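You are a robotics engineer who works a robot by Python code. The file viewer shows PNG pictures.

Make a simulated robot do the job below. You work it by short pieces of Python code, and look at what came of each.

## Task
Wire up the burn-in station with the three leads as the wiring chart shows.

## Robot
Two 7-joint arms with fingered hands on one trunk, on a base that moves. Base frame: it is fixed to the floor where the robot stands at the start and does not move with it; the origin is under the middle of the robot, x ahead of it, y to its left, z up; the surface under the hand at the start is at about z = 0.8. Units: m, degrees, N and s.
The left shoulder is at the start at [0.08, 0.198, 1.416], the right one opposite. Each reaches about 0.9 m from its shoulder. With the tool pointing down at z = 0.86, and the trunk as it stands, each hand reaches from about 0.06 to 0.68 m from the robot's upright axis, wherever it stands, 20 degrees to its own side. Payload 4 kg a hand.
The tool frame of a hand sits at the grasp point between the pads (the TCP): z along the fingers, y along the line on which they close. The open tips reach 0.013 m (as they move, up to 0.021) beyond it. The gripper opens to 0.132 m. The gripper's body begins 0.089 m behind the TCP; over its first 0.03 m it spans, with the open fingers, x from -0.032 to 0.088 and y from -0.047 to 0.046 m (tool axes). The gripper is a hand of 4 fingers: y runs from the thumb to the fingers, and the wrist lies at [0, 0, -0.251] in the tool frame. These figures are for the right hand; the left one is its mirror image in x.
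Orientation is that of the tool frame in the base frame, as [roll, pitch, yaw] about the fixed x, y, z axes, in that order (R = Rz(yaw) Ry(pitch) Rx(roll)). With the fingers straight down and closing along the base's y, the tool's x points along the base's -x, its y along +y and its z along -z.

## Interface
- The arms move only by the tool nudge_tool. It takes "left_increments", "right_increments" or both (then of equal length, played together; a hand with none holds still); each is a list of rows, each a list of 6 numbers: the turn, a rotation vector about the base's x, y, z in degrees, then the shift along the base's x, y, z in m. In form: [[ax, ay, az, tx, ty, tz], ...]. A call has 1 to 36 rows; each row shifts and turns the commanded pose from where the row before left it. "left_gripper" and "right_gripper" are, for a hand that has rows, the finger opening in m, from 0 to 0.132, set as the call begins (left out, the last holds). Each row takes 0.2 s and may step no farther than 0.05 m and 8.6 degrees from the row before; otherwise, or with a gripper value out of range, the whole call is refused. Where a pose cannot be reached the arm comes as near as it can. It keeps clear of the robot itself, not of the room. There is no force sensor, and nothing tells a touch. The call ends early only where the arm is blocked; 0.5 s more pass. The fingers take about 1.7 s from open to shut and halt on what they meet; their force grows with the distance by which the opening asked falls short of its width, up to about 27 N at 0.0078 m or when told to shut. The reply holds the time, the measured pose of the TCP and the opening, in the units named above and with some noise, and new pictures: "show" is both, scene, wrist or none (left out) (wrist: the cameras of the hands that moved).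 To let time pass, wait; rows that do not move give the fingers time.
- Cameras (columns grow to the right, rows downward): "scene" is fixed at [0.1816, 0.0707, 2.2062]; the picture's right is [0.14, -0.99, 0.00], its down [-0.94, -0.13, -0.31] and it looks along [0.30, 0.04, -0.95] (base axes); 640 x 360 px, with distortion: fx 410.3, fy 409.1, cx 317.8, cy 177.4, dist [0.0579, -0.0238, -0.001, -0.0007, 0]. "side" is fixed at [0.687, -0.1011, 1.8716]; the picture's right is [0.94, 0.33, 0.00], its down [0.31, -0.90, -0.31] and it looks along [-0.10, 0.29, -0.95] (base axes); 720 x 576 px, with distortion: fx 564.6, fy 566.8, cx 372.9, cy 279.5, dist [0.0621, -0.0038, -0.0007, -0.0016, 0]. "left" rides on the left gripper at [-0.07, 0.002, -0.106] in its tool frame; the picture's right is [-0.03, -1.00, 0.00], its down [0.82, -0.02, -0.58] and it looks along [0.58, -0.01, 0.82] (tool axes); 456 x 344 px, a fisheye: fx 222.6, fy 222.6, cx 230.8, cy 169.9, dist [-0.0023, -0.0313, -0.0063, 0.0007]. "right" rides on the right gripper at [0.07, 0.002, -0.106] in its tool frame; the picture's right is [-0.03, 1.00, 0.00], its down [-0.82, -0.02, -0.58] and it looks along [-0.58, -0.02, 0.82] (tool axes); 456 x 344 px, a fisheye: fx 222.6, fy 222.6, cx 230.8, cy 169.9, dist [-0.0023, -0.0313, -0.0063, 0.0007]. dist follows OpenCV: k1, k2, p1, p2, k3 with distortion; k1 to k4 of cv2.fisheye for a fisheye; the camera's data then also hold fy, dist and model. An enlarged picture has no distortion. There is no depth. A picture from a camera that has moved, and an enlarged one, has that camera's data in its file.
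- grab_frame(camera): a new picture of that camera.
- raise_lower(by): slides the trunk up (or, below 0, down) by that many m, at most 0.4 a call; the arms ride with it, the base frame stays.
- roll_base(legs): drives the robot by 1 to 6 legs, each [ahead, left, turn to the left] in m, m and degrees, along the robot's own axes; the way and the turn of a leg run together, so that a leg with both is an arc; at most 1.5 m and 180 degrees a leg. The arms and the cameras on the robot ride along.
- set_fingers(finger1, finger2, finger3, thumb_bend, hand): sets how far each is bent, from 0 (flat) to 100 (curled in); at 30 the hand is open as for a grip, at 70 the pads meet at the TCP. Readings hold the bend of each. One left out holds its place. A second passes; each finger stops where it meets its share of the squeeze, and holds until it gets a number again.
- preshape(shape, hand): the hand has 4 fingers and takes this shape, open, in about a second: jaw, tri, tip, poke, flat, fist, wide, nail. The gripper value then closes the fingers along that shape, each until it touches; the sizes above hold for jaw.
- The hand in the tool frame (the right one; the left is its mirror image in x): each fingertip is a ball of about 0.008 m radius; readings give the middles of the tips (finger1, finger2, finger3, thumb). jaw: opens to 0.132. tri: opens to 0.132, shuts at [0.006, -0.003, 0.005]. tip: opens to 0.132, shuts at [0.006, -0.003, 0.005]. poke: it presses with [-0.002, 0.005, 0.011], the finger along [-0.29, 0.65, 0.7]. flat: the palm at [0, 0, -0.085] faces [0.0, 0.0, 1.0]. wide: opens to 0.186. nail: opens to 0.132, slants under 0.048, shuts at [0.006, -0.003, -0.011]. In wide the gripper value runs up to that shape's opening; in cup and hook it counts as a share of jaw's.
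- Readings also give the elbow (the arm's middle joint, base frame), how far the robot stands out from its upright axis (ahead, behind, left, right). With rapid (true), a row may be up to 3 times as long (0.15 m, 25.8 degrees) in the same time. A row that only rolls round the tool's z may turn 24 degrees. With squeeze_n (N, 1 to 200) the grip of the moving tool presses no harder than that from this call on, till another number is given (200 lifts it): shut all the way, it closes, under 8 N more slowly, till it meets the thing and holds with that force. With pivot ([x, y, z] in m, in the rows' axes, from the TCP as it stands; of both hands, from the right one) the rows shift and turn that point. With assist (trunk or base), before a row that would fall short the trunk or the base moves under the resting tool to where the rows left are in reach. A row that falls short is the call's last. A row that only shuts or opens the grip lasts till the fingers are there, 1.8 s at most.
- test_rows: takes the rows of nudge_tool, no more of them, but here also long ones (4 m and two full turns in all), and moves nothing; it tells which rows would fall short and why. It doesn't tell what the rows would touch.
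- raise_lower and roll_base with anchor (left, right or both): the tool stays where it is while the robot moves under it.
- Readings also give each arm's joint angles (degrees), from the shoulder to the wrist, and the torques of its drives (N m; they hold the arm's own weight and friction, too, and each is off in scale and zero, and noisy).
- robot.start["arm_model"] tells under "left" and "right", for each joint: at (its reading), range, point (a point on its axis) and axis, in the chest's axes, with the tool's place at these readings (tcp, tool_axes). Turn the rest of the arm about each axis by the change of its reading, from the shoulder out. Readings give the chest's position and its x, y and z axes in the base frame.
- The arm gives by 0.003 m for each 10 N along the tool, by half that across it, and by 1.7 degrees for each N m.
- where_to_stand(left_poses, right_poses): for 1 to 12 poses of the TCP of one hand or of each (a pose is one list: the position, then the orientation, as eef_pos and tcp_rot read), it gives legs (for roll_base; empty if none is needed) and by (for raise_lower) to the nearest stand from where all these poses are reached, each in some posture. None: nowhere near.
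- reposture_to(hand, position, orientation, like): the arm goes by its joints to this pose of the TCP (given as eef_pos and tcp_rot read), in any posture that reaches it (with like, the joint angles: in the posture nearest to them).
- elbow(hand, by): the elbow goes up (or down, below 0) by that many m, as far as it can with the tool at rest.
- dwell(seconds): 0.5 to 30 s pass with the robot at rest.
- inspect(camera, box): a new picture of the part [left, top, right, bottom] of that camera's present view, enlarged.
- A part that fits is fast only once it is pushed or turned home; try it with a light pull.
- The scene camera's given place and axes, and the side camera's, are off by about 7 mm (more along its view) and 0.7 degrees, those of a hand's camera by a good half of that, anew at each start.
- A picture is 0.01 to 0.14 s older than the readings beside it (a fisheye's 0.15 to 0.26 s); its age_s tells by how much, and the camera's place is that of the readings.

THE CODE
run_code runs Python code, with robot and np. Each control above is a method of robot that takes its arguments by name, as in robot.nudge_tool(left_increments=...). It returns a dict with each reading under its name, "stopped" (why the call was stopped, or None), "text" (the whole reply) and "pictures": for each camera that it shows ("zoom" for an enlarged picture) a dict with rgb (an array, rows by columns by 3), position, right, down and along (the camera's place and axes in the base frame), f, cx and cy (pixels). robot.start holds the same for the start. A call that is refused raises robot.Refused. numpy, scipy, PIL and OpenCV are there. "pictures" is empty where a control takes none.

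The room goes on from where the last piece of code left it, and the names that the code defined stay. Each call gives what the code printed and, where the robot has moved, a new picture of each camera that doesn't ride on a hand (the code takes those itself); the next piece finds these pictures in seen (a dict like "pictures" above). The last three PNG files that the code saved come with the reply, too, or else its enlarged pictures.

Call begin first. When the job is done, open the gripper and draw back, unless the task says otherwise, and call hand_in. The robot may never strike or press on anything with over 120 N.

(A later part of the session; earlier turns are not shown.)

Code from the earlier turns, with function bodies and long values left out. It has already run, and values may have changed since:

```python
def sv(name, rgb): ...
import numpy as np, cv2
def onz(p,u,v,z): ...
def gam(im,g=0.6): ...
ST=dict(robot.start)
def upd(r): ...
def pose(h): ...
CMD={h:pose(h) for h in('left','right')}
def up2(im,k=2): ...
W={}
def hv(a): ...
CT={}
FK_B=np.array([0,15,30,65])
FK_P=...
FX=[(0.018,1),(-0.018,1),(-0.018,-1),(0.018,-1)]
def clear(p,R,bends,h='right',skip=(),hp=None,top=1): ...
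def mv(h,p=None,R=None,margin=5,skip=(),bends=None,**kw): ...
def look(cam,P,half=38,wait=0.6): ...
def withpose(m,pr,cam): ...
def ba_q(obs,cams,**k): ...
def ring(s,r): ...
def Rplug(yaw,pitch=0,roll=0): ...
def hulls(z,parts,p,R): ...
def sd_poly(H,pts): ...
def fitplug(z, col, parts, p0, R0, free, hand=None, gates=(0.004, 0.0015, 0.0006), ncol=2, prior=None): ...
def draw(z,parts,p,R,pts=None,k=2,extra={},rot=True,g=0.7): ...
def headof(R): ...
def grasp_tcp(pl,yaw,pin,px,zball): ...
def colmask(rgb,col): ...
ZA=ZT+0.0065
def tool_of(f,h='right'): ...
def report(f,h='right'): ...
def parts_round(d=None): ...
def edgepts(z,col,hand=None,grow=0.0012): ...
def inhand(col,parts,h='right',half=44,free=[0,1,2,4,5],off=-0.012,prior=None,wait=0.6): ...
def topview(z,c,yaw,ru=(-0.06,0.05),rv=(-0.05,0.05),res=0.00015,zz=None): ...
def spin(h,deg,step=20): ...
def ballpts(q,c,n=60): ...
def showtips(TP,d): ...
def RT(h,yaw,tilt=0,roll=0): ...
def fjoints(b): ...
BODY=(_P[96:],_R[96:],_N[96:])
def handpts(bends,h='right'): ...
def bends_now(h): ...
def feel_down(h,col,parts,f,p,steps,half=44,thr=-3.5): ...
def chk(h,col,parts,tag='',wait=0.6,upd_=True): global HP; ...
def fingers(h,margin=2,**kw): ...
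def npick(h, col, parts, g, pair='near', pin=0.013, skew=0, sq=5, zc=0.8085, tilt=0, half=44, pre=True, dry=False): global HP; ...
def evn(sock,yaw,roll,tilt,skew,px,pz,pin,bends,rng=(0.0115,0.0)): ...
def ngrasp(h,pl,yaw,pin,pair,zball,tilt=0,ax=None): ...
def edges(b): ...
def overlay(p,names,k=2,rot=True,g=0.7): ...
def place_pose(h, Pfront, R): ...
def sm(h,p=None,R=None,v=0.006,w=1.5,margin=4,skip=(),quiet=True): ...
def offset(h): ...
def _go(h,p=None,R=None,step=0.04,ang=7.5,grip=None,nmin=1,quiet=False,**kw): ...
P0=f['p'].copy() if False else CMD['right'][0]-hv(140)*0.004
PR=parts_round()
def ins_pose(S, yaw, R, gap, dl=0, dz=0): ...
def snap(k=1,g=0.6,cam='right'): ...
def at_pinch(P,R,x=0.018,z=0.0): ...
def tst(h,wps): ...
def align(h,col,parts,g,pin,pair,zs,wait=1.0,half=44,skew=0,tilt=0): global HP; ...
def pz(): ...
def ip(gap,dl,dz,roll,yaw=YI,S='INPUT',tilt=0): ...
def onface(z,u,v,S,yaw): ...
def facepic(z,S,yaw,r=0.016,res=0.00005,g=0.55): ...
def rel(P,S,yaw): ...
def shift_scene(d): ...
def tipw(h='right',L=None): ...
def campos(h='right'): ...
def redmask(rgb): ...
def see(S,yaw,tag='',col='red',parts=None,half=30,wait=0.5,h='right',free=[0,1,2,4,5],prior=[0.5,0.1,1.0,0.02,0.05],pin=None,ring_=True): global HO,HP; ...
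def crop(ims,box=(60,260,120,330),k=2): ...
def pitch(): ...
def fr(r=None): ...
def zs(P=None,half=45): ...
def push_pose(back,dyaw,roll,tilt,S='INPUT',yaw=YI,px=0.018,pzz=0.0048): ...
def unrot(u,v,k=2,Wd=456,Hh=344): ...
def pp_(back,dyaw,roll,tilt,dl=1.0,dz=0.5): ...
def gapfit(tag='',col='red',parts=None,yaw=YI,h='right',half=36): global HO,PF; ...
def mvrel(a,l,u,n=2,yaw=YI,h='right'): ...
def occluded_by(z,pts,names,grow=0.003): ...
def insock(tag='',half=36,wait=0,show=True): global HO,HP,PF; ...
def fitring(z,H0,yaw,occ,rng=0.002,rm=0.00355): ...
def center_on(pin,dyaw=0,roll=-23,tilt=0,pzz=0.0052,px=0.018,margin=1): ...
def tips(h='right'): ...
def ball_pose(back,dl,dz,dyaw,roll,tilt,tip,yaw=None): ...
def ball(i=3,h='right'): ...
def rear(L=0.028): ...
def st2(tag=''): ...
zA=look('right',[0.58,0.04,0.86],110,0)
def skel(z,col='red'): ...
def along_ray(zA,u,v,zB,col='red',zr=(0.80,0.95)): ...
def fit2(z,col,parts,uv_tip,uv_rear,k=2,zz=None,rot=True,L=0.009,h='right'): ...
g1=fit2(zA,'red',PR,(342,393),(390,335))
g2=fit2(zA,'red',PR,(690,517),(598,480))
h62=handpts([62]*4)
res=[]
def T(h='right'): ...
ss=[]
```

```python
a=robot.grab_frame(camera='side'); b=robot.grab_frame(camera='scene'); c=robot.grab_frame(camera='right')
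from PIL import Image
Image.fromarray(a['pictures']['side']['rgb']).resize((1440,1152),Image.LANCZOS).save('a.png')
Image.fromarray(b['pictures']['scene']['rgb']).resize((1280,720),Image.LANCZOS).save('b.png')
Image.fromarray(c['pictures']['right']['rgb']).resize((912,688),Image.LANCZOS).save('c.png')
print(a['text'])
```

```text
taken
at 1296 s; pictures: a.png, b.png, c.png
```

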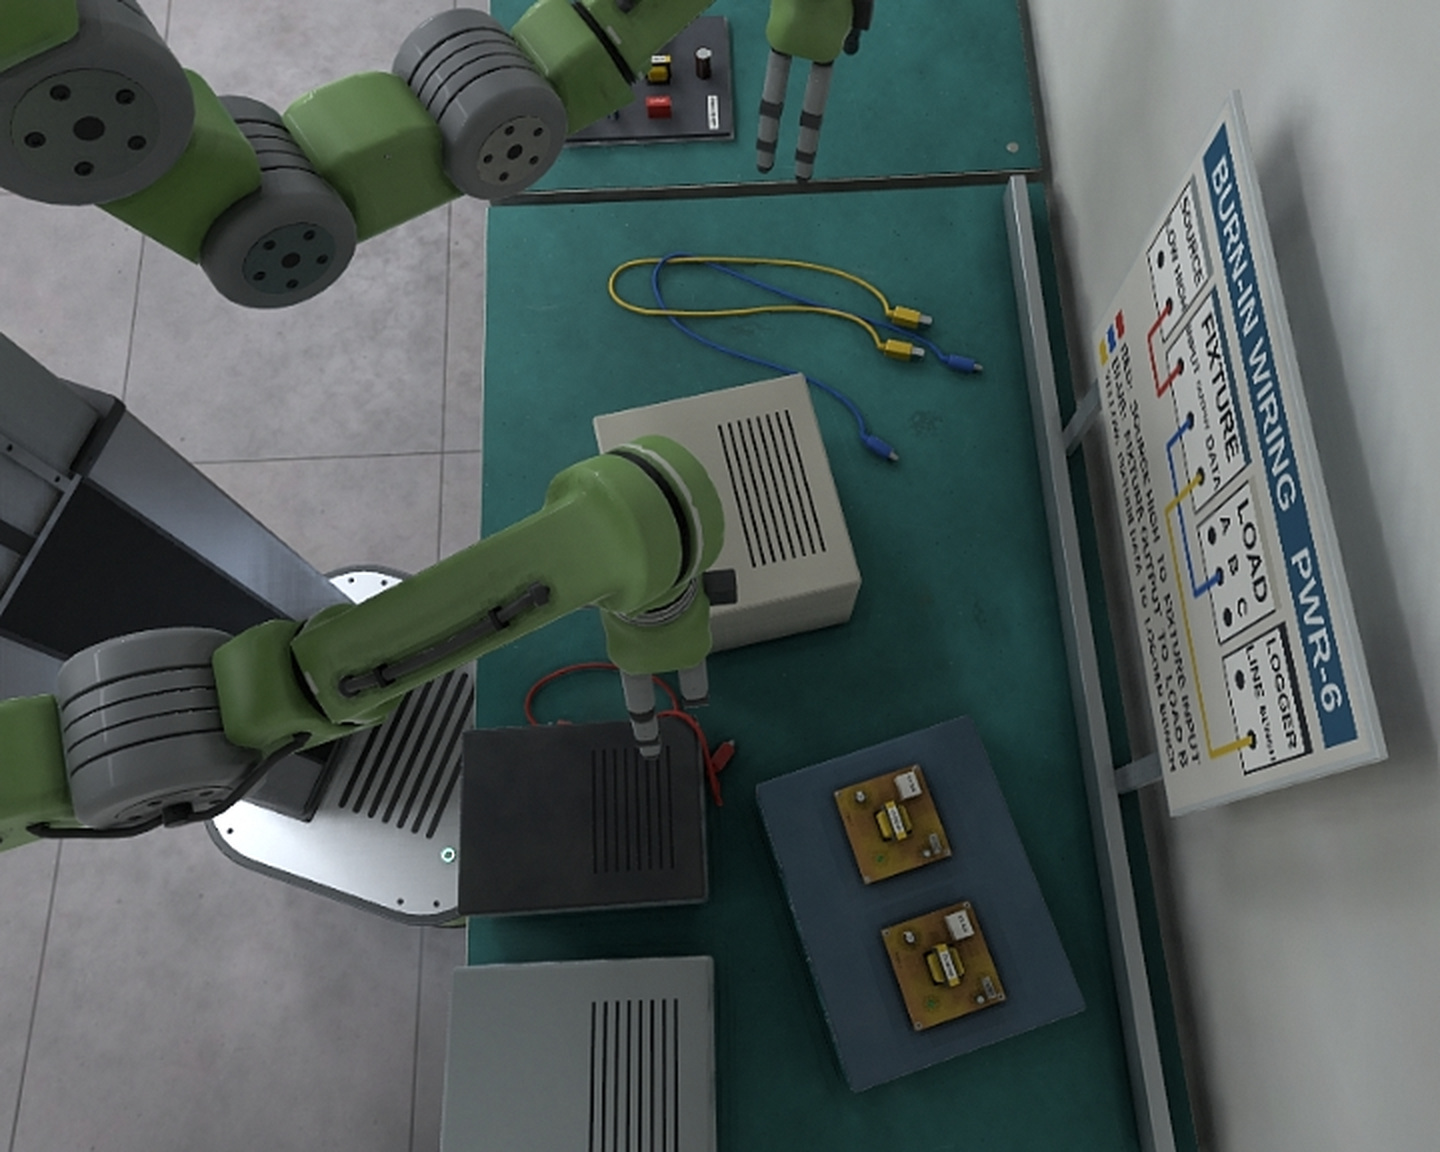

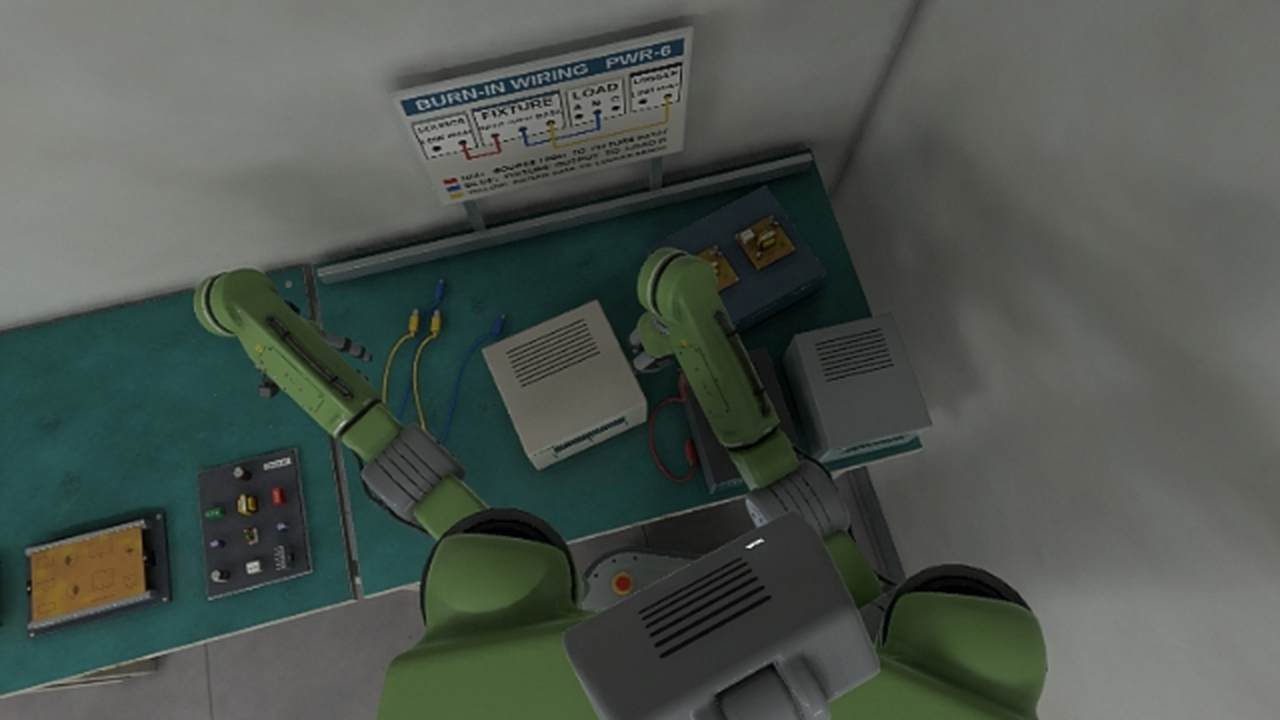

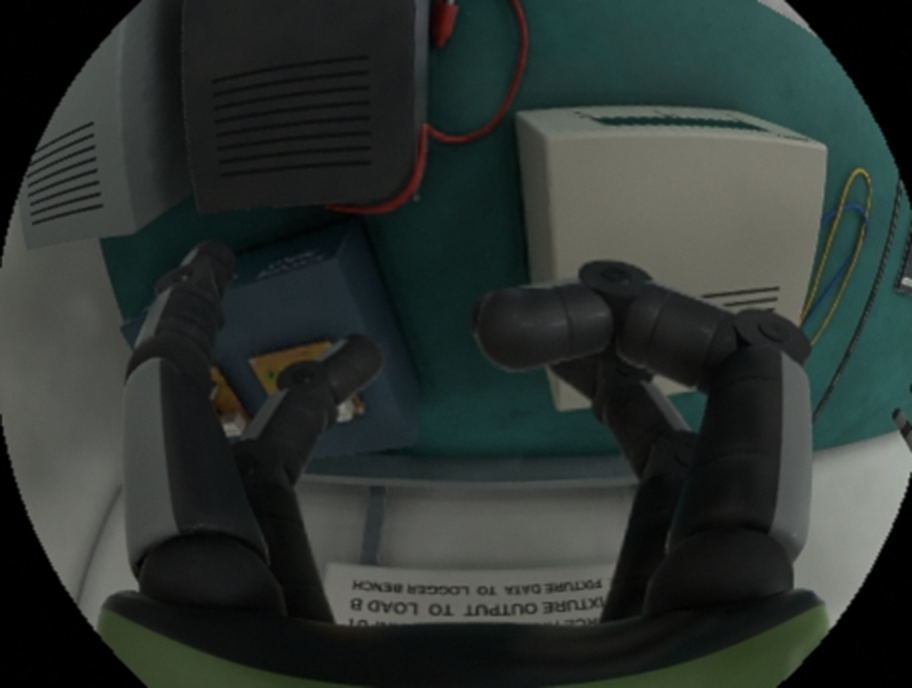

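```python
import time
print(FX)
for b in [0,30,50,60,65,70,80,100]: print(b,np.round(np.array(fjoints(b))*1000,1).tolist())
print({k:ST[k] for k in ST if 'right' in k})
```

```text
[(0.018, 1), (-0.018, 1), (-0.018, -1), (0.018, -1)]
0 [[31.0, -88.0], [70.0, -61.0], [94.0, -35.0], [103.0, -12.0]]
30 [[31.0, -88.0], [60.0, -49.0], [72.0, -18.0], [74.0, 5.0]]
50 [[31.0, -88.0], [50.0, -43.9], [48.0, -13.4], [40.3, 5.0]]
60 [[31.0, -88.0], [45.0, -41.3], [36.0, -11.1], [23.4, 5.0]]
65 [[31.0, -88.0], [42.5, -40.0], [30.0, -10.0], [15.0, 5.0]]
70 [[31.0, -88.0], [42.5, -40.0], [30.0, -10.0], [15.0, 5.0]]
80 [[31.0, -88.0], [42.5, -40.0], [30.0, -10.0], [15.0, 5.0]]
100 [[31.0, -88.0], [42.5, -40.0], [30.0, -10.0], [15.0, 5.0]]
{'right_eef_pos': [0.5601, 0.0777, 1.0609], 'right_tcp_rot': [179.8, -0.2, -154.9], 'right_grip_width': 0.0781, 'right_shape': 'fingers', 'right_bend': [81.0, 56.0, 56.0, 30.0], 'right_fingertips': [[0.0173, 0.0111, -0.033], [-0.0178, 0.0295, 0.0074], [-0.0182, -0.0305, 0.0072], [0.0177, -0.0745, 0.0049]], 'right_joint angles': [-36.6, -1.6, 79.8, 37.8, 112.5, 156.8, 33.9], 'right_joint torques': [0.51, 15.25, 10.25, 5.65, 0.22, 0.14, -0.11], 'right_elbow': [0.3285, -0.0972, 1.212], "right joints allow a turn about the tool's z of": [140.0, -220.0], 'right hand out of reach, approached as far as the arm can': 'row 4 (row 4: joint 7 at its end (1 is at the shoulder); short by 0.004 m and 0.0 degrees)', 'stopped in row 2 (right hand)': "the arm was blocked (arm near the robot's body); the commanded pose is now the measured one"}
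at 1296 s; pictures: none, as the robot has not moved
```

```python
h='right'
def S_(tag): print(tag,ST[h+'_shape'],ST[h+'_bend'] if h+'_bend' in ST else None,T(h),ST['clock'])
upd(robot.dwell(seconds=1)); S_('now')
upd(robot.preshape(shape='poke',hand=h)); upd(robot.dwell(seconds=1)); S_('poke')
for g in [0.1,0.04,0.0,0.132]:
    try:
        upd(robot.nudge_tool(right_increments=[[0]*6],right_gripper=g,squeeze_n=10)); upd(robot.dwell(seconds=1)); S_('grip %.3f'%g)
    except Exception as e: print(e)
upd(robot.preshape(shape='poke',hand=h)); upd(robot.dwell(seconds=1)); S_('poke')
upd(robot.set_fingers(hand=h,finger1=35,finger2=55,finger3=55)); S_('55')
for i in range(3): upd(robot.dwell(seconds=1)); S_('  ')
upd(robot.set_fingers(hand=h,finger2=62,finger3=62)); S_('62')
for i in range(2): upd(robot.dwell(seconds=1)); S_('  ')
sv('a.png',snap(2))
upd(robot.set_fingers(hand=h,finger2=70,finger3=70)); S_('70')
for i in range(2): upd(robot.dwell(seconds=1)); S_('  ')
sv('b.png',snap(2))
```

```text
now fingers [81.0, 66.0, 65.0, 29.0] [[17.3, 11.1, -33.0], [-18.3, 15.0, 5.9], [-17.8, -15.7, 6.9], [17.7, -74.5, 4.9]] 1297.3
poke poke [81.0, 81.0, 81.0, 31.0] [[17.3, 11.1, -33.0], [-18.2, 10.8, -33.0], [-17.4, -10.8, -33.1], [-0.6, -0.5, 5.7]] 1299.2
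grip 0.100 poke [81.0, 81.0, 81.0, 31.0] [[17.3, 11.1, -33.0], [-18.2, 10.8, -33.0], [-17.4, -10.8, -33.1], [-0.6, -0.5, 5.7]] 1305.3
grip 0.040 poke [81.0, 81.0, 81.0, 31.0] [[17.3, 11.1, -33.0], [-18.2, 10.8, -33.0], [-17.4, -10.8, -33.1], [-0.6, -0.5, 5.7]] 1311.5
grip 0.000 poke [81.0, 81.0, 81.0, 31.0] [[17.3, 11.1, -33.0], [-18.2, 10.8, -33.0], [-17.4, -10.8, -33.1], [-0.6, -0.5, 5.7]] 1312.9
grip 0.132 poke [81.0, 81.0, 81.0, 31.0] [[17.3, 11.1, -33.0], [-18.2, 10.8, -33.0], [-17.4, -10.8, -33.1], [-0.6, -0.5, 5.7]] 1319.1
poke poke [81.0, 81.0, 81.0, 31.0] [[17.3, 11.1, -33.0], [-18.2, 10.8, -33.0], [-17.4, -10.8, -33.1], [-0.6, -0.5, 5.7]] 1321.0
55 fingers [74.0, 80.0, 81.0, 31.0] [[17.4, 16.8, -25.3], [-17.5, 8.0, -26.7], [-18.1, -6.0, -28.3], [-0.6, -0.5, 5.7]] 1322.3
   fingers [71.0, 77.0, 78.0, 31.0] [[18.2, 19.5, -18.8], [-17.7, 8.0, -21.5], [-17.9, -8.6, -21.5], [-0.6, -0.5, 5.7]] 1323.3
   fingers [65.0, 74.0, 75.0, 31.0] [[18.1, 24.1, -13.1], [-18.2, 10.5, -14.8], [-17.9, -11.4, -16.1], [-0.6, -0.5, 5.7]] 1324.3
   fingers [60.0, 71.0, 71.0, 31.0] [[17.5, 29.1, -7.3], [-17.7, 15.1, -8.9], [-18.4, -15.2, -9.4], [-0.6, -0.5, 5.7]] 1325.3
62 fingers [55.0, 71.0, 72.0, 70.0] [[18.2, 34.6, -2.6], [-18.3, 10.6, -3.0], [-17.4, -10.5, -4.0], [-0.6, -0.5, 5.7]] 1326.6
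   fingers [52.0, 65.0, 67.0, 70.0] [[18.0, 40.1, -0.7], [-18.7, 16.7, 2.8], [-17.5, -15.4, 2.0], [-0.6, -0.5, 5.7]] 1327.6
   fingers [48.0, 62.0, 62.0, 70.0] [[18.4, 46.2, 2.0], [-17.8, 20.3, 5.0], [-18.1, -20.6, 4.4], [-0.6, -0.5, 5.7]] 1328.6
70 fingers [41.0, 69.0, 69.0, 70.0] [[17.9, 55.6, 4.9], [-17.6, 9.4, 5.4], [-18.2, -10.3, 5.7], [-0.6, -0.5, 5.7]] 1329.9
   fingers [38.0, 70.0, 70.0, 70.0] [[17.9, 60.9, 5.5], [-17.6, 8.2, 4.4], [-18.3, -7.7, 5.3], [-0.6, -0.5, 5.7]] 1330.9
   fingers [35.0, 70.0, 70.0, 70.0] [[18.3, 64.7, 4.3], [-17.6, 8.2, 4.4], [-18.3, -7.7, 5.3], [-0.6, -0.5, 5.7]] 1331.9
at 1332 s; pictures: scene, side, a.png, b.png
```

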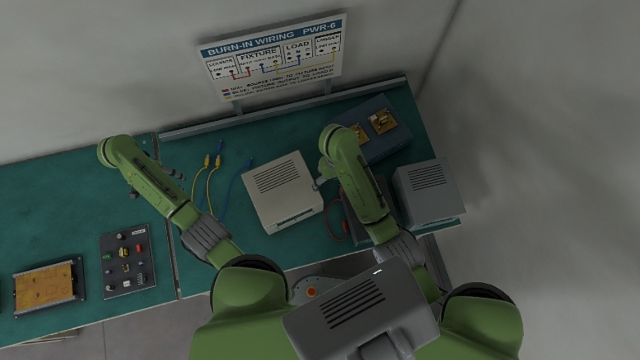

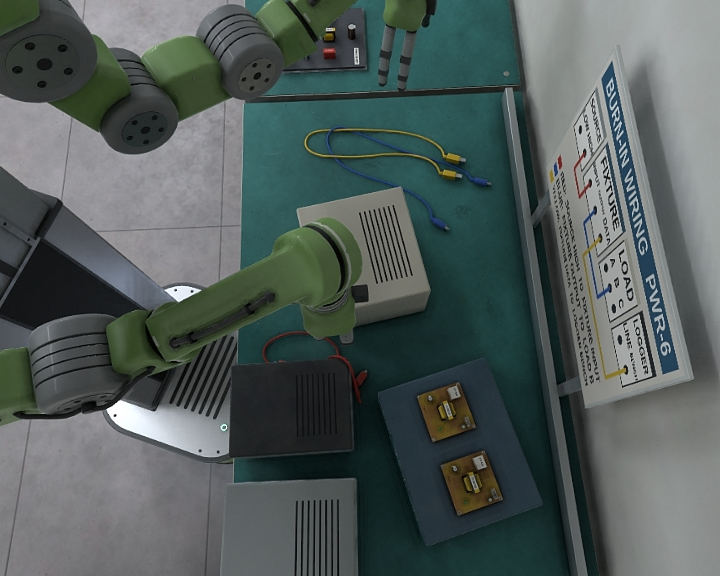

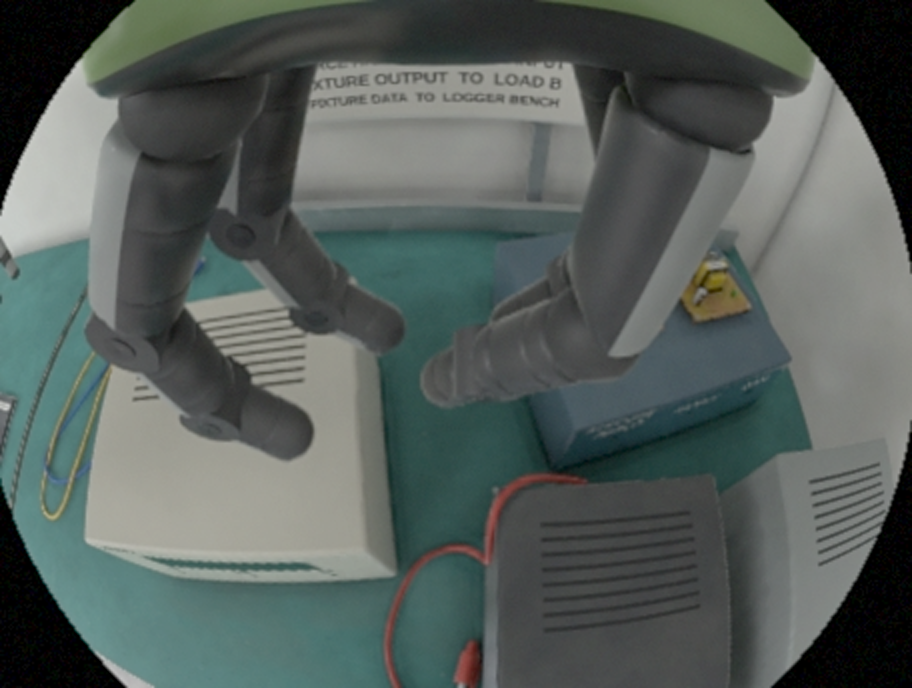

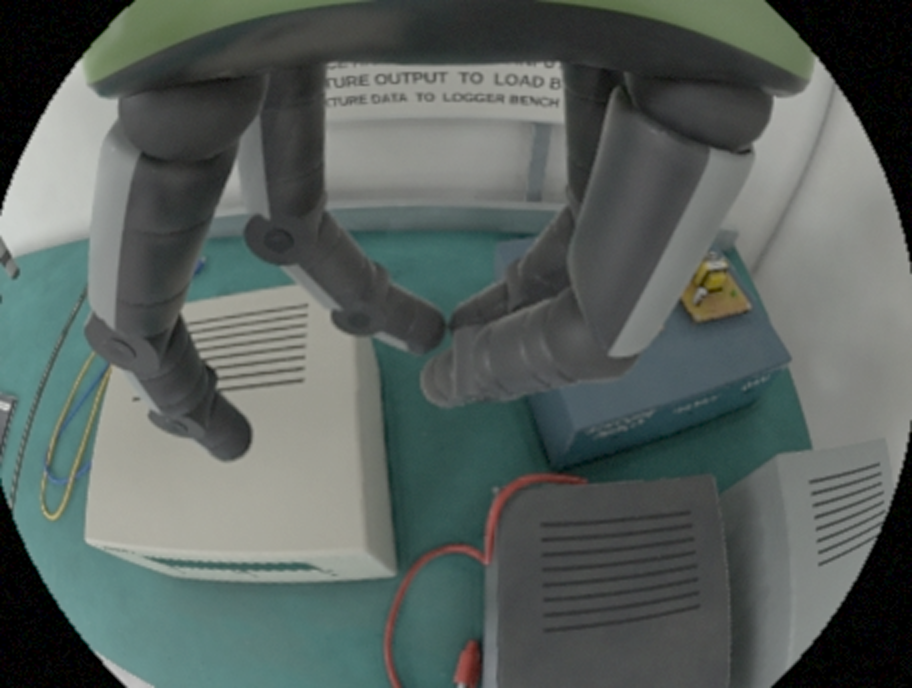

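```python
upd(robot.nudge_tool(right_increments=[[0]*6],squeeze_n=27))
upd(robot.preshape(shape='nail',hand=h)); S_('nail')
ims=[]
for g in [0.024,0.013,0.004]:
    upd(robot.nudge_tool(right_increments=[[0]*6],right_gripper=g)); upd(robot.dwell(seconds=0.6)); S_('g %.3f'%g)
    p,R=CMD[h]; z=look(h,p+R@[0.018,0,-0.008],44,0); ims.append(np.rot90(gam(z['rgb'],0.5),2))
sv('a.png',np.hstack(ims))
```

```text
nail nail [30.0, 31.0, 31.0, 32.0] [[17.8, 73.7, 4.7], [-17.8, 72.9, 5.5], [-17.5, -73.3, 6.1], [16.4, -72.7, 6.4]] 1333.0
g 0.024 nail [68.0, 68.0, 68.0, 52.0] [[17.4, 20.2, -10.8], [-18.4, 20.5, -11.0], [-17.9, -19.4, -11.4], [18.3, -20.6, -10.9]] 1336.4
g 0.013 nail [72.0, 72.0, 72.0, 56.0] [[19.1, 14.8, -10.7], [-17.9, 13.9, -10.7], [-17.8, -14.1, -11.4], [18.0, -14.1, -11.2]] 1338.2
g 0.004 nail [74.0, 73.0, 74.0, 60.0] [[17.6, 10.2, -11.1], [-18.3, 10.7, -10.9], [-18.3, -9.8, -10.8], [17.9, -10.7, -11.7]] 1339.6
at 1340 s; pictures: scene, side, a.png
```

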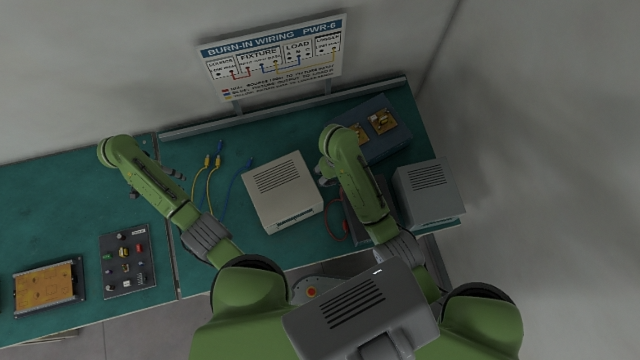

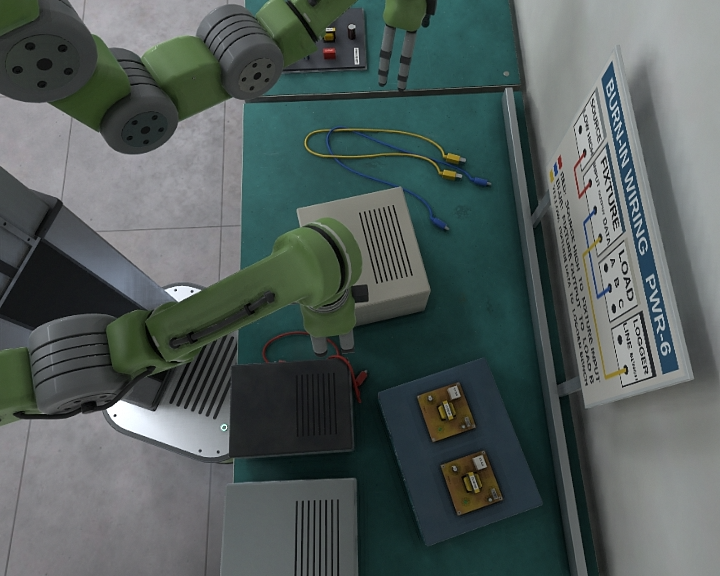

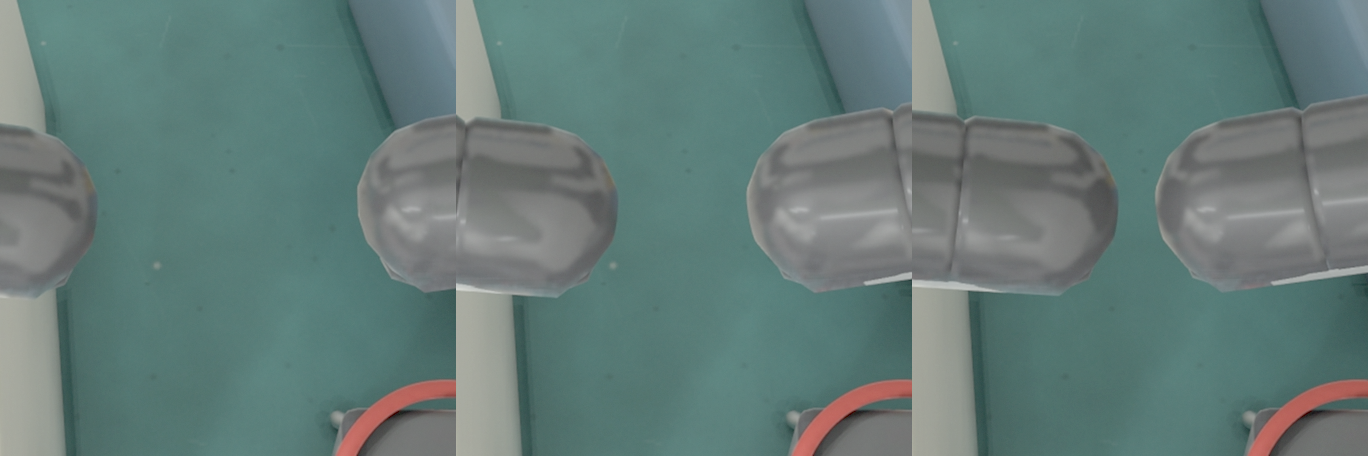

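```python
upd(robot.preshape(shape='jaw',hand='right'))
mv('right',[0.50,-0.28,1.12],RT('right',10))
h='left'
print(pose('left'),CMD['left'],ST['left_joint angles'],CT.keys())
print(np.round(RT('left',0),2))
P0=np.array([0.671,0.39,ZA])
print(tst('left',[(P0+[-0.04,0.01,0.12],RT('left',-16,-20)),(P0+[-0.04,0.01,0.01],RT('left',-16,-20)),(P0+[-0.04,0.01,0.005],RT('left',-16,0)),([0.55,0.42,1.0],RT('left',0)),([0.38,0.25,1.0],RT('left',32)),([0.40,0.16,0.85],RT('left',32)),(W['B']-hv(32.3)*0.04+[0,0,0.005],RT('left',32,-8))]))
```

```text
NOTE ['right hand out of reach, approached as far as the arm can: row 3 (row 3: joint 3, 6 at its end (1 is at the shoulder); short by 0.026 m and 1.0 degrees)']
right at [ 0.5485 -0.0051  1.0758] err mm [ 48.5 274.9 -44.2] q [-28.1, -19.7, 96.5, 41.0, 108.0, 161.8, 24.2] t 1341.9 BAD
Traceback (most recent call last):
  File "code191", line 2, in <module>
    mv('right',[0.50,-0.28,1.12],RT('right',10))
    ~~^^^^^^^^^^^^^^^^^^^^^^^^^^^^^^^^^^^^^^^^^^
  File "code29", line 15, in mv
    if r['bad']: raise Halt('move fell short')
                 ^^^^^^^^^^^^^^^^^^^^^^^^^^^^^
Halt: move fell short
at 1342 s; pictures: scene, side
```

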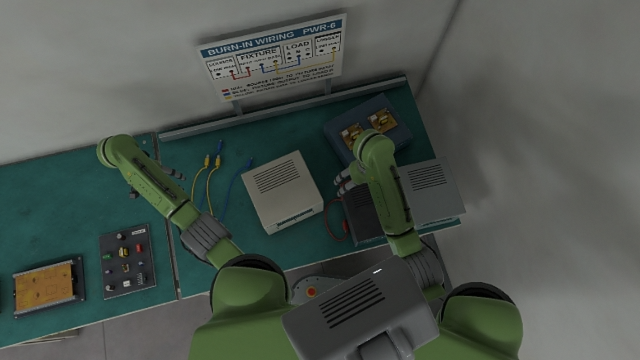

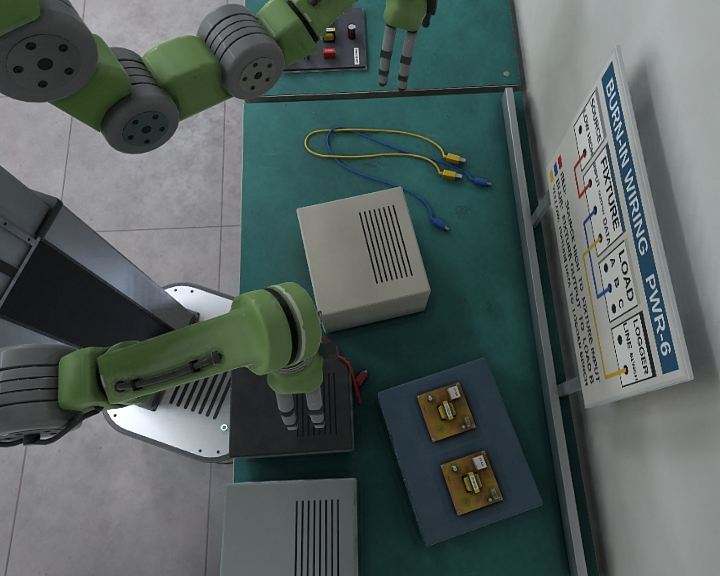

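```python
for p in ([0.60,-0.25,1.03],[0.62,-0.2,1.05]):
    print(tst('right',[(np.array([0.58,-0.02,1.04]),RT('right',20)),(np.array(p),RT('right',10))]))
h='left'
print(pose('left'),CMD['left'],ST['left_joint angles'],CT.keys())
print(np.round(RT('left',0),2))
P0=np.array([0.671,0.39,ZA])
print(tst('left',[(P0+[-0.04,0.01,0.12],RT('left',-16,-20)),(P0+[-0.04,0.01,0.01],RT('left',-16,-20)),(P0+[-0.04,0.01,0.005],RT('left',-16,0)),(np.array([0.55,0.42,1.0]),RT('left',0)),(np.array([0.38,0.25,1.0]),RT('left',32)),(np.array([0.40,0.16,0.85]),RT('left',32)),(W['B']-hv(32.3)*0.04+[0,0,0.005],RT('left',32,-8))]))
```

```text
every row is in reach
every row is in reach
(array([0.4991, 0.6213, 0.9996]), array([[ 1.    ,  0.0052,  0.0052],
       [ 0.0052, -1.    ,  0.    ],
       [ 0.0052,  0.    , -1.    ]])) (array([0.5 , 0.62, 1.  ]), array([[ 1.,  0.,  0.],
       [ 0., -1.,  0.],
       [ 0., -0., -1.]])) [54.1, 16.0, 54.9, 36.3, 51.4, -136.1, -92.6] dict_keys(['right', 'left'])
[[ 1.  0.  0.]
 [ 0. -1.  0.]
 [ 0. -0. -1.]]
left hand would fall short: row 5, 6 (row 5: the arm would meet the robot's body; short by 0.13 m and 18.0 degrees; another posture of the arm reaches the last pose; with assist the robot looks for a place from which the rows are in reach)
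at 1342 s; pictures: scene, side
```

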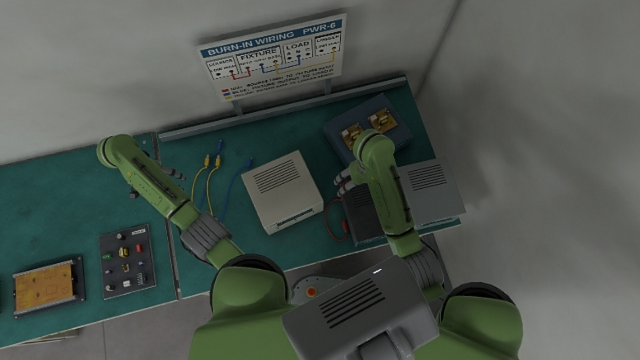

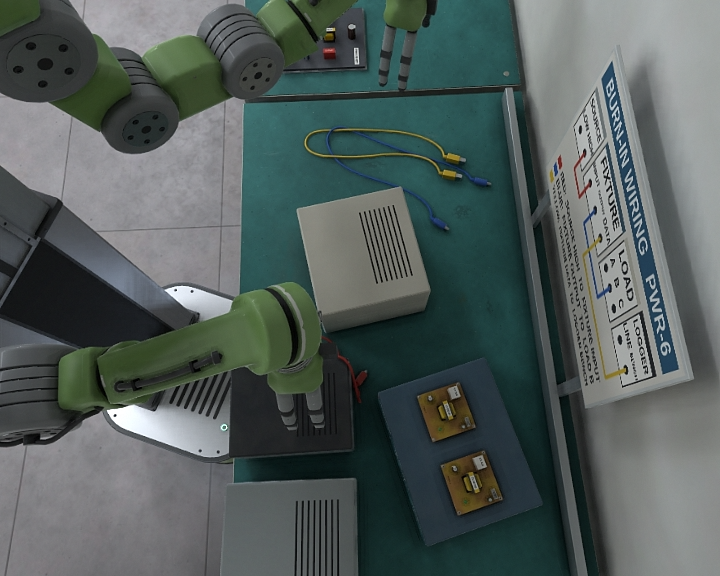

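```python
mv('right',[0.58,-0.02,1.04],RT('right',20),quiet=True); mv('right',[0.62,-0.24,1.04],RT('right',10))
for dx in (0.08,0.13):
    D=np.array([dx,0,0])
    print(dx,tst('left',[(P0+[-0.04,0.01,0.12],RT('left',-16,0)),(np.array([0.45,0.42,0.95])+D,RT('left',0)),(np.array([0.33,0.28,0.92])+D,RT('left',20)),(np.array([0.39,0.15,0.87])+D,RT('left',32)),(W['B']-hv(32.3)*0.04+[0,0,0.005]+D,RT('left',32,-8)),(W['B']-hv(32.3)*0.04+[0,0,0.005]+D,RT('left',32,10))]))
```

```text
right at [ 0.6178 -0.2393  1.035 ] err mm [-2.2  0.7 -5. ] q [5.8, -12.7, 83.3, 44.0, 116.1, 152.4, 10.7] t 1345.2 
0.08 every row is in reach
0.13 every row is in reach
at 1345 s; pictures: scene, side
```

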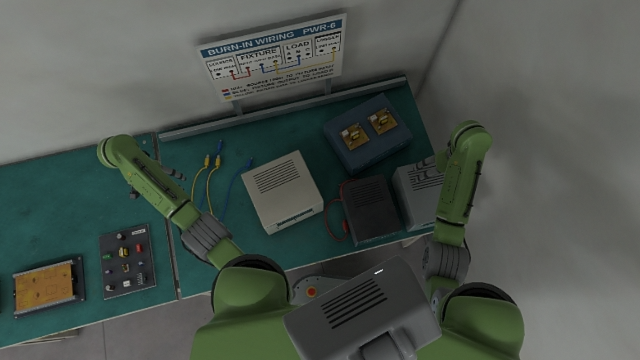

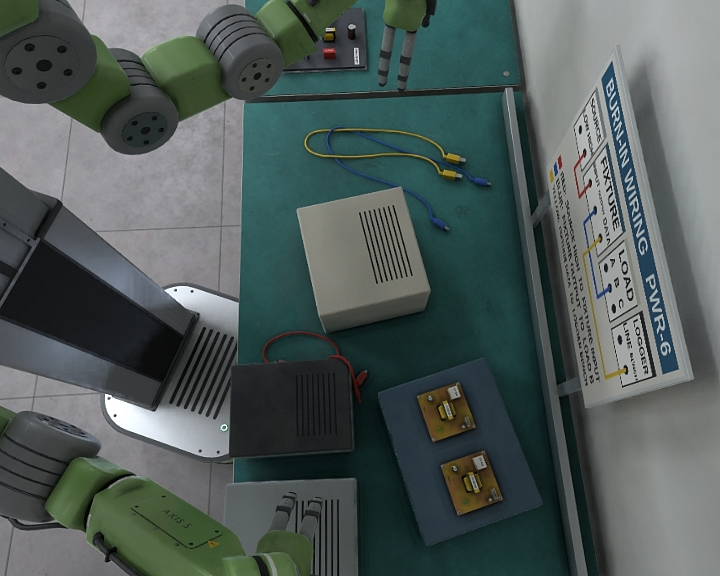

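```python
_hp_old=handpts
THP=np.array([[18,-31,-88],[21,-36.5,-42],[7,-14.5,-10],[-0.6,-0.5,5.7]])*0.001
def handpts(bends,h='right'):
    P=[];Rr=[];N=[]
    for fi,((x,s),b) in enumerate(zip(FX,bends)):
        J=THP if isinstance(b,str) else np.array([[x,s*q[0],q[1]] for q in fjoints(b)])
        for j,r in enumerate([0.0102,0.0095,0.0082]):
            for t in np.linspace(0,1,8):
                P.append(J[j]*(1-t)+J[j+1]*t); Rr.append(r); N.append('f%d.%d'%(fi+1,j))
    P=np.vstack([P,BODY[0]])
    if h=='left': P[:,0]*=-1
    return P,np.r_[Rr,BODY[1]],N+BODY[2]
def bends_now(h):
    return ['p' if abs(t[0])<0.008 else (('n',abs(t[1])) if (t[2]<-0.004 and abs(t[1])<0.045) else float(np.interp(-abs(t[1]),-FK_P[:,2,0],FK_B))) for t in np.array(ST[h+'_fingertips'])]
def trio(h,b=60,f1=35):
    upd(robot.nudge_tool(**{h+'_increments':[[0]*6]},squeeze_n=27)); upd(robot.preshape(shape='poke',hand=h)); upd(robot.dwell(seconds=1.0))
    upd(robot.set_fingers(hand=h,finger1=f1,finger2=b,finger3=b))
    last=None
    for i in range(14):
        upd(robot.dwell(seconds=1.0)); t=T(h)
        if t==last: break
        last=t
    print('trio',i,t)
h='left'
mv(h,[0.62,0.42,0.99],RT(h,-16),quiet=True)
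trio(h)
mv(h,P0-hv(-16)*0.042+[0,0,0.05],RT(h,-16))
z=look(h,P0-hv(-16)*0.02,60); sv('a.png',draw(z,None,None,None)); sv('b.png',snap(2,cam='left'))
```

```text
trio 3 [[-17.8, 65.8, 5.0], [17.8, 25.0, 5.2], [18.2, -25.7, 5.1], [-0.2, -0.5, 4.8]]
Traceback (most recent call last):
  File "code194", line 27, in <module>
    mv(h,P0-hv(-16)*0.042+[0,0,0.05],RT(h,-16))
    ~~^^^^^^^^^^^^^^^^^^^^^^^^^^^^^^^^^^^^^^^^^
  File "code29", line 13, in mv
    if c[0]<margin: raise Halt('clearance %s'%(c,))
                    ^^^^^^^^^^^^^^^^^^^^^^^^^^^^^^^
Halt: clearance (-15.6, 'load', 'f1.1')
at 1356 s; pictures: scene, side
```

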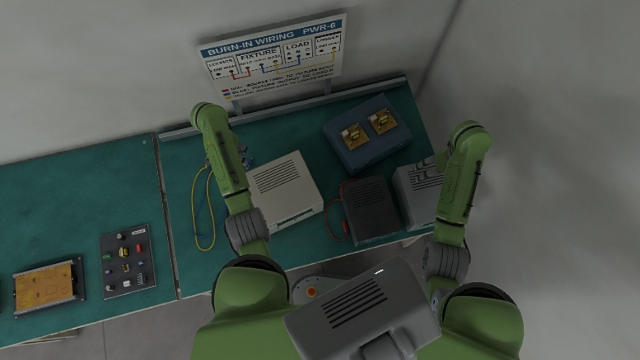

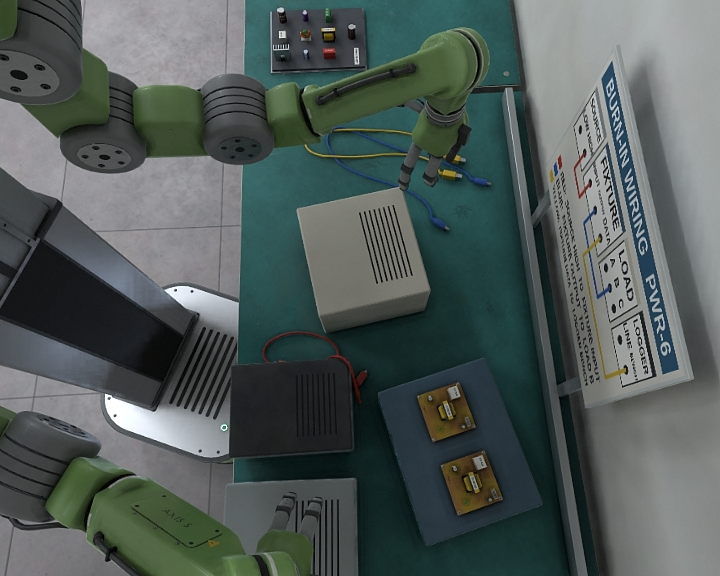

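```python
def tpose(h,P,yaw,pin,tilt=0,roll=0,dz=0,zt=0.0065):
    R=RT(h,yaw,tilt,roll); G=np.array(P)-hv(yaw)*pin+[0,0,dz]; return G-R@[(0.018 if h=='left' else -0.018),0,zt],R
for f1 in (35,50,60,65):
  for tilt in (0,-10,-20,-30):
    print(f1,tilt,[clear(*tpose(h,P0,-16,0.024,tilt,roll),[f1,62,62,'p'],h,skip=('table',)) for roll in (0,-8)])
z=look(h,P0-hv(-16)*0.02,40); sv('a.png',draw(z,None,None,None))
```

```text
35 0 [(-15.5, 'load', 'f1.1'), (-13.3, 'load', 'f1.2')]
35 -10 [(-13.4, 'load', 'f1.2'), (-12.1, 'load', 'f1.2')]
35 -20 [(-12.1, 'load', 'f1.2'), (-10.2, 'load', 'f1.2')]
35 -30 [(-10.2, 'load', 'f1.2'), (-7.7, 'load', 'f1.2')]
50 0 [(-4.3, 'load', 'f1.0'), (0.4, 'load', 'f1.1')]
50 -10 [(0.6, 'load', 'f1.1'), (3.6, 'load', 'f1.1')]
50 -20 [(3.9, 'load', 'f1.1'), (7.5, 'load', 'f1.1')]
50 -30 [(7.8, 'load', 'f1.1'), (11.0, 'load', 'f1.2')]
60 0 [(-1.1, 'load', 'palm'), (4.8, 'load', 'f1.0')]
60 -10 [(5.4, 'load', 'f1.0'), (11.2, 'load', 'f1.0')]
60 -20 [(11.8, 'load', 'f1.0'), (15.6, 'load', 'f1.1')]
60 -30 [(16.0, 'load', 'f1.1'), (19.7, 'load', 'f1.1')]
65 0 [(-1.1, 'load', 'palm'), (6.5, 'load', 'f1.0')]
65 -10 [(7.1, 'load', 'f1.0'), (12.8, 'load', 'f1.0')]
65 -20 [(13.4, 'load', 'f1.0'), (19.5, 'load', 'f1.0')]
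65 -30 [(20.0, 'load', 'f1.0'), (23.6, 'load', 'f1.1')]
at 1356 s; pictures: scene, side, a.png
```

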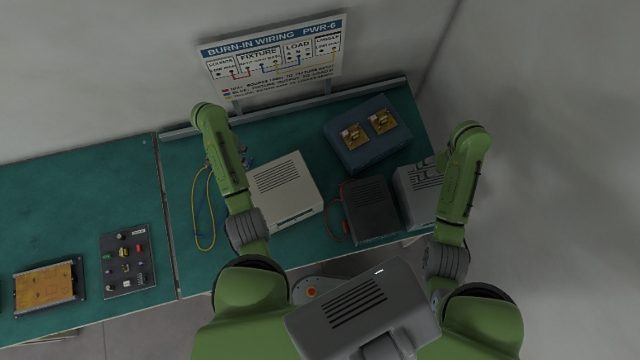

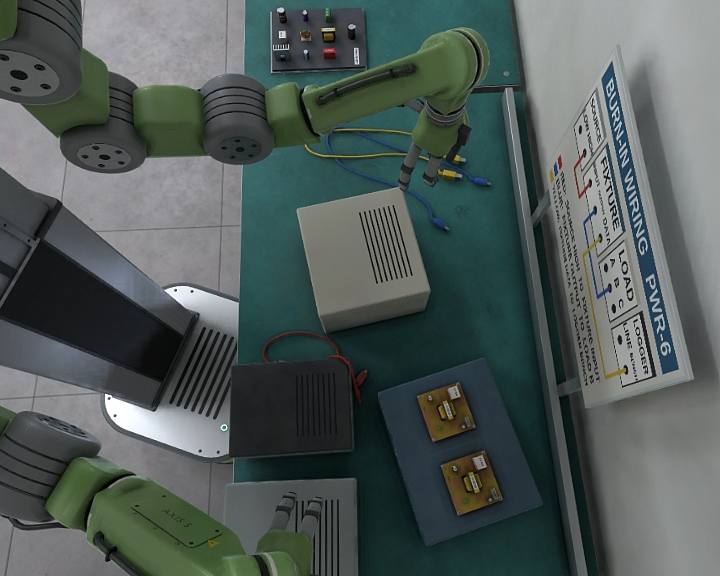

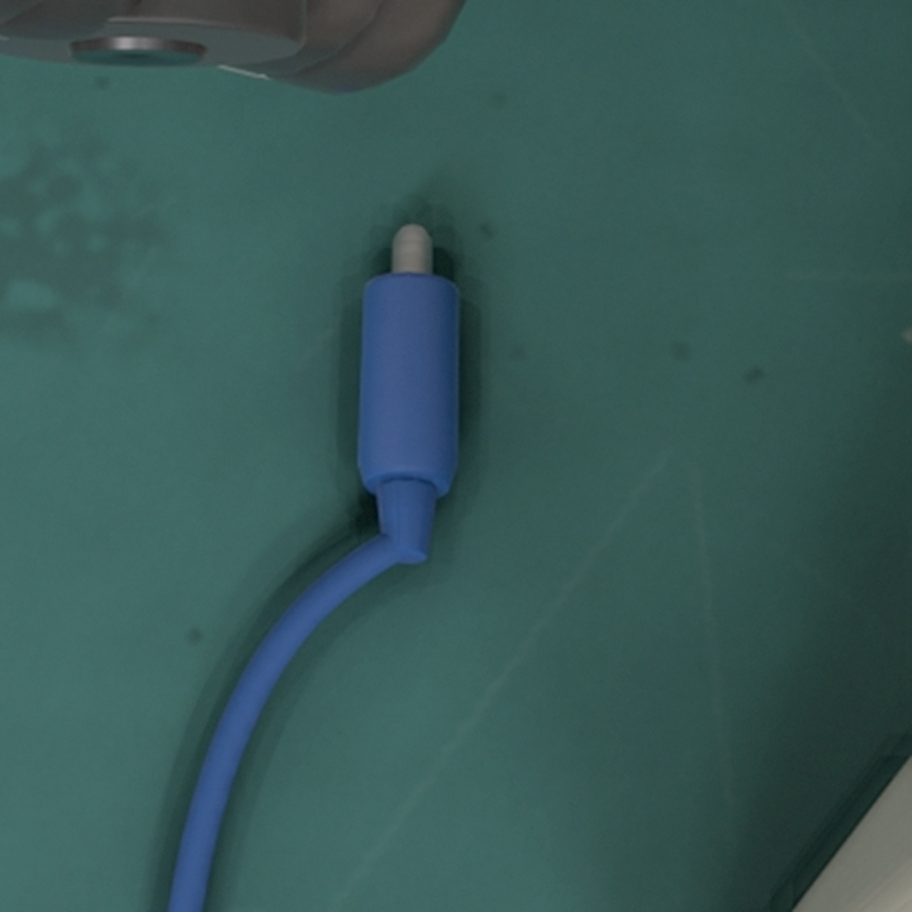

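```python
col='blue'
g=fit2(z,col,PR,(412,228),(405,490),h='left') if False else None
a=onz(z,*unrot(412,232,2,456,456),ZA); b=onz(z,*unrot(406,485,2,456,456),ZA); yw=np.degrees(np.arctan2(*(a-b)[[1,0]]))
g=fitplug(z,col,PR,a-hv(yw)*0.008,Rplug(yw),[0,1,5],hand=h,gates=(0.004,0.002,0.001)); print(g['p'],headof(g['R']),g['n'],g['rms'])
upd(robot.set_fingers(hand=h,finger1=57,finger2=61.5,finger3=61.5)); upd(robot.dwell(seconds=1.5)); print(T(h))
ims=[]
for dz in (0.045,0.018):
    yw=headof(g['R'])[0]; p,R=tpose(h,g['p'],yw,0.0235,-14,0,dz)
    if dz>0.03: mv(h,[p[0],p[1],0.97],R,quiet=True)
    mv(h,p,R,margin=3,step=0.02,quiet=True)
    z=look(h,g['p']-hv(yw)*0.015,44); g=fitplug(z,col,PR,g['p'],g['R'],[0,1,5],hand=h); print(g['p'],headof(g['R'])); report(g,h); ims.append(draw(z,PR,g['p'],g['R'],g['pts'],k=1))
sv('a.png',np.hstack(ims)); print(ST['left_joint angles'])
```

```text
[0.6711 0.3936 0.8068] (np.float64(-17.425803629689568), np.float64(0.0)) 250 0.16091956880708017
[[-18.1, 31.5, 5.0], [18.0, 22.9, 5.3], [18.6, -23.1, 5.4], [-0.2, -0.5, 4.8]]
[0.6696 0.3903 0.8068] (np.float64(-17.42556073339177), np.float64(0.0))
  in tool: front mm [51.3   3.64 44.58] axis [ 0.97  -0.    -0.242] pitch(up+) 14.0 n 191 rms 0.15
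[0.6692 0.3913 0.8068] (np.float64(-17.26183658586273), np.float64(0.0))
  in tool: front mm [44.5  -0.84 18.44] axis [ 0.97  -0.003 -0.242] pitch(up+) 14.0 n 236 rms 0.09
[20.3, 25.0, 28.7, 32.3, 31.8, -119.4, -87.4]
at 1363 s; pictures: scene, side, a.png
```

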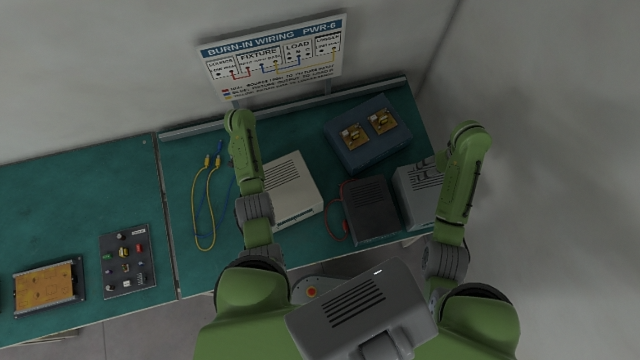

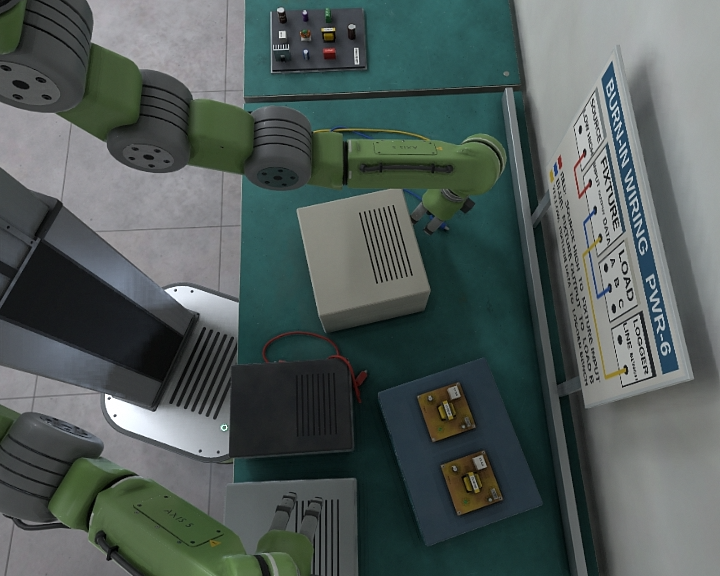

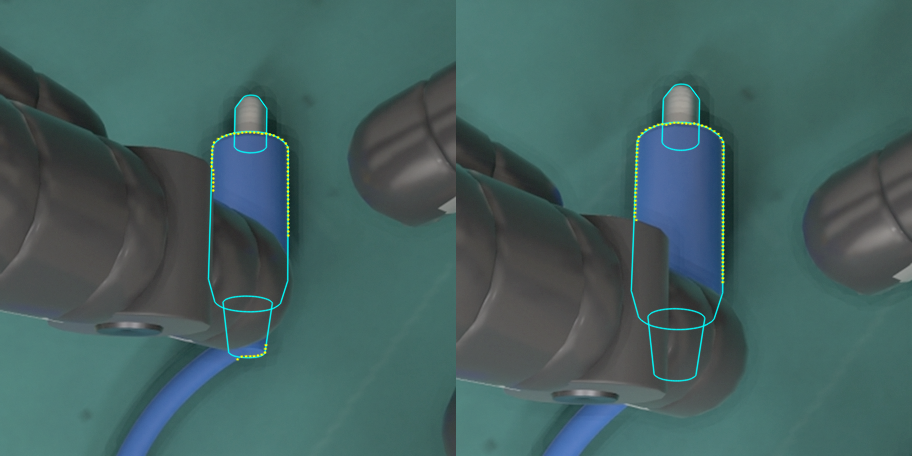

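```python
ims=[]
yw=headof(g['R'])[0]; p,R=tpose(h,g['p'],yw,0.0235,-14,0,0.008); mv(h,p,R,margin=3,step=0.01,quiet=True)
z=look(h,g['p']-hv(yw)*0.015,44); g=fitplug(z,col,PR,g['p'],g['R'],[0,1,5],hand=h); print(g['p'],headof(g['R'])); report(g,h); ims.append(draw(z,PR,g['p'],g['R'],g['pts'],k=1))
yw=headof(g['R'])[0]; p,R=tpose(h,g['p'],yw,0.0235,-14,0,0); mv(h,p+[0,0,0.0045],R,margin=0,quiet=True)
z,fa=feel_down(h,col,PR,g,p,[3,1.8,0.6,-0.6,-1.8,-3,-4.2],44,thr=-2); print(fa['p'],headof(fa['R']))
ims.append(draw(z,PR,fa['p'],fa['R'],fa['pts'],k=1)); sv('a.png',np.hstack(ims)); print(T(h))
```

```text
[0.6687 0.3915 0.8068] (np.float64(-17.04271363383073), np.float64(0.0))
  in tool: front mm [42.15 -0.06  8.72] axis [ 0.97  -0.004 -0.242] pitch(up+) 14.0 n 292 rms 0.08
3.0 [-0.3 -0.8  0.3] meas z 0.8203 plug in tool [42.78  0.78  3.93] tips z [0.005  0.0053 0.0054 0.0048]
1.8 [-0.3 -0.4 -0.8] meas z 0.82 plug in tool [42.13  0.49  1.42] tips z [0.005  0.0053 0.0054 0.0048]
0.6 [ 0.6 -0.2 -3.1] meas z 0.8201 plug in tool [41.79  0.45  0.93] tips z [0.005  0.006  0.0045 0.0048]
[0.6694 0.3908 0.8071] (np.float64(-15.063240725848761), np.float64(0.0))
[[-18.1, 31.5, 5.0], [18.1, 23.5, 6.0], [18.4, -22.0, 4.5], [-0.2, -0.5, 4.8]]
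at 1369 s; pictures: scene, side, a.png
```

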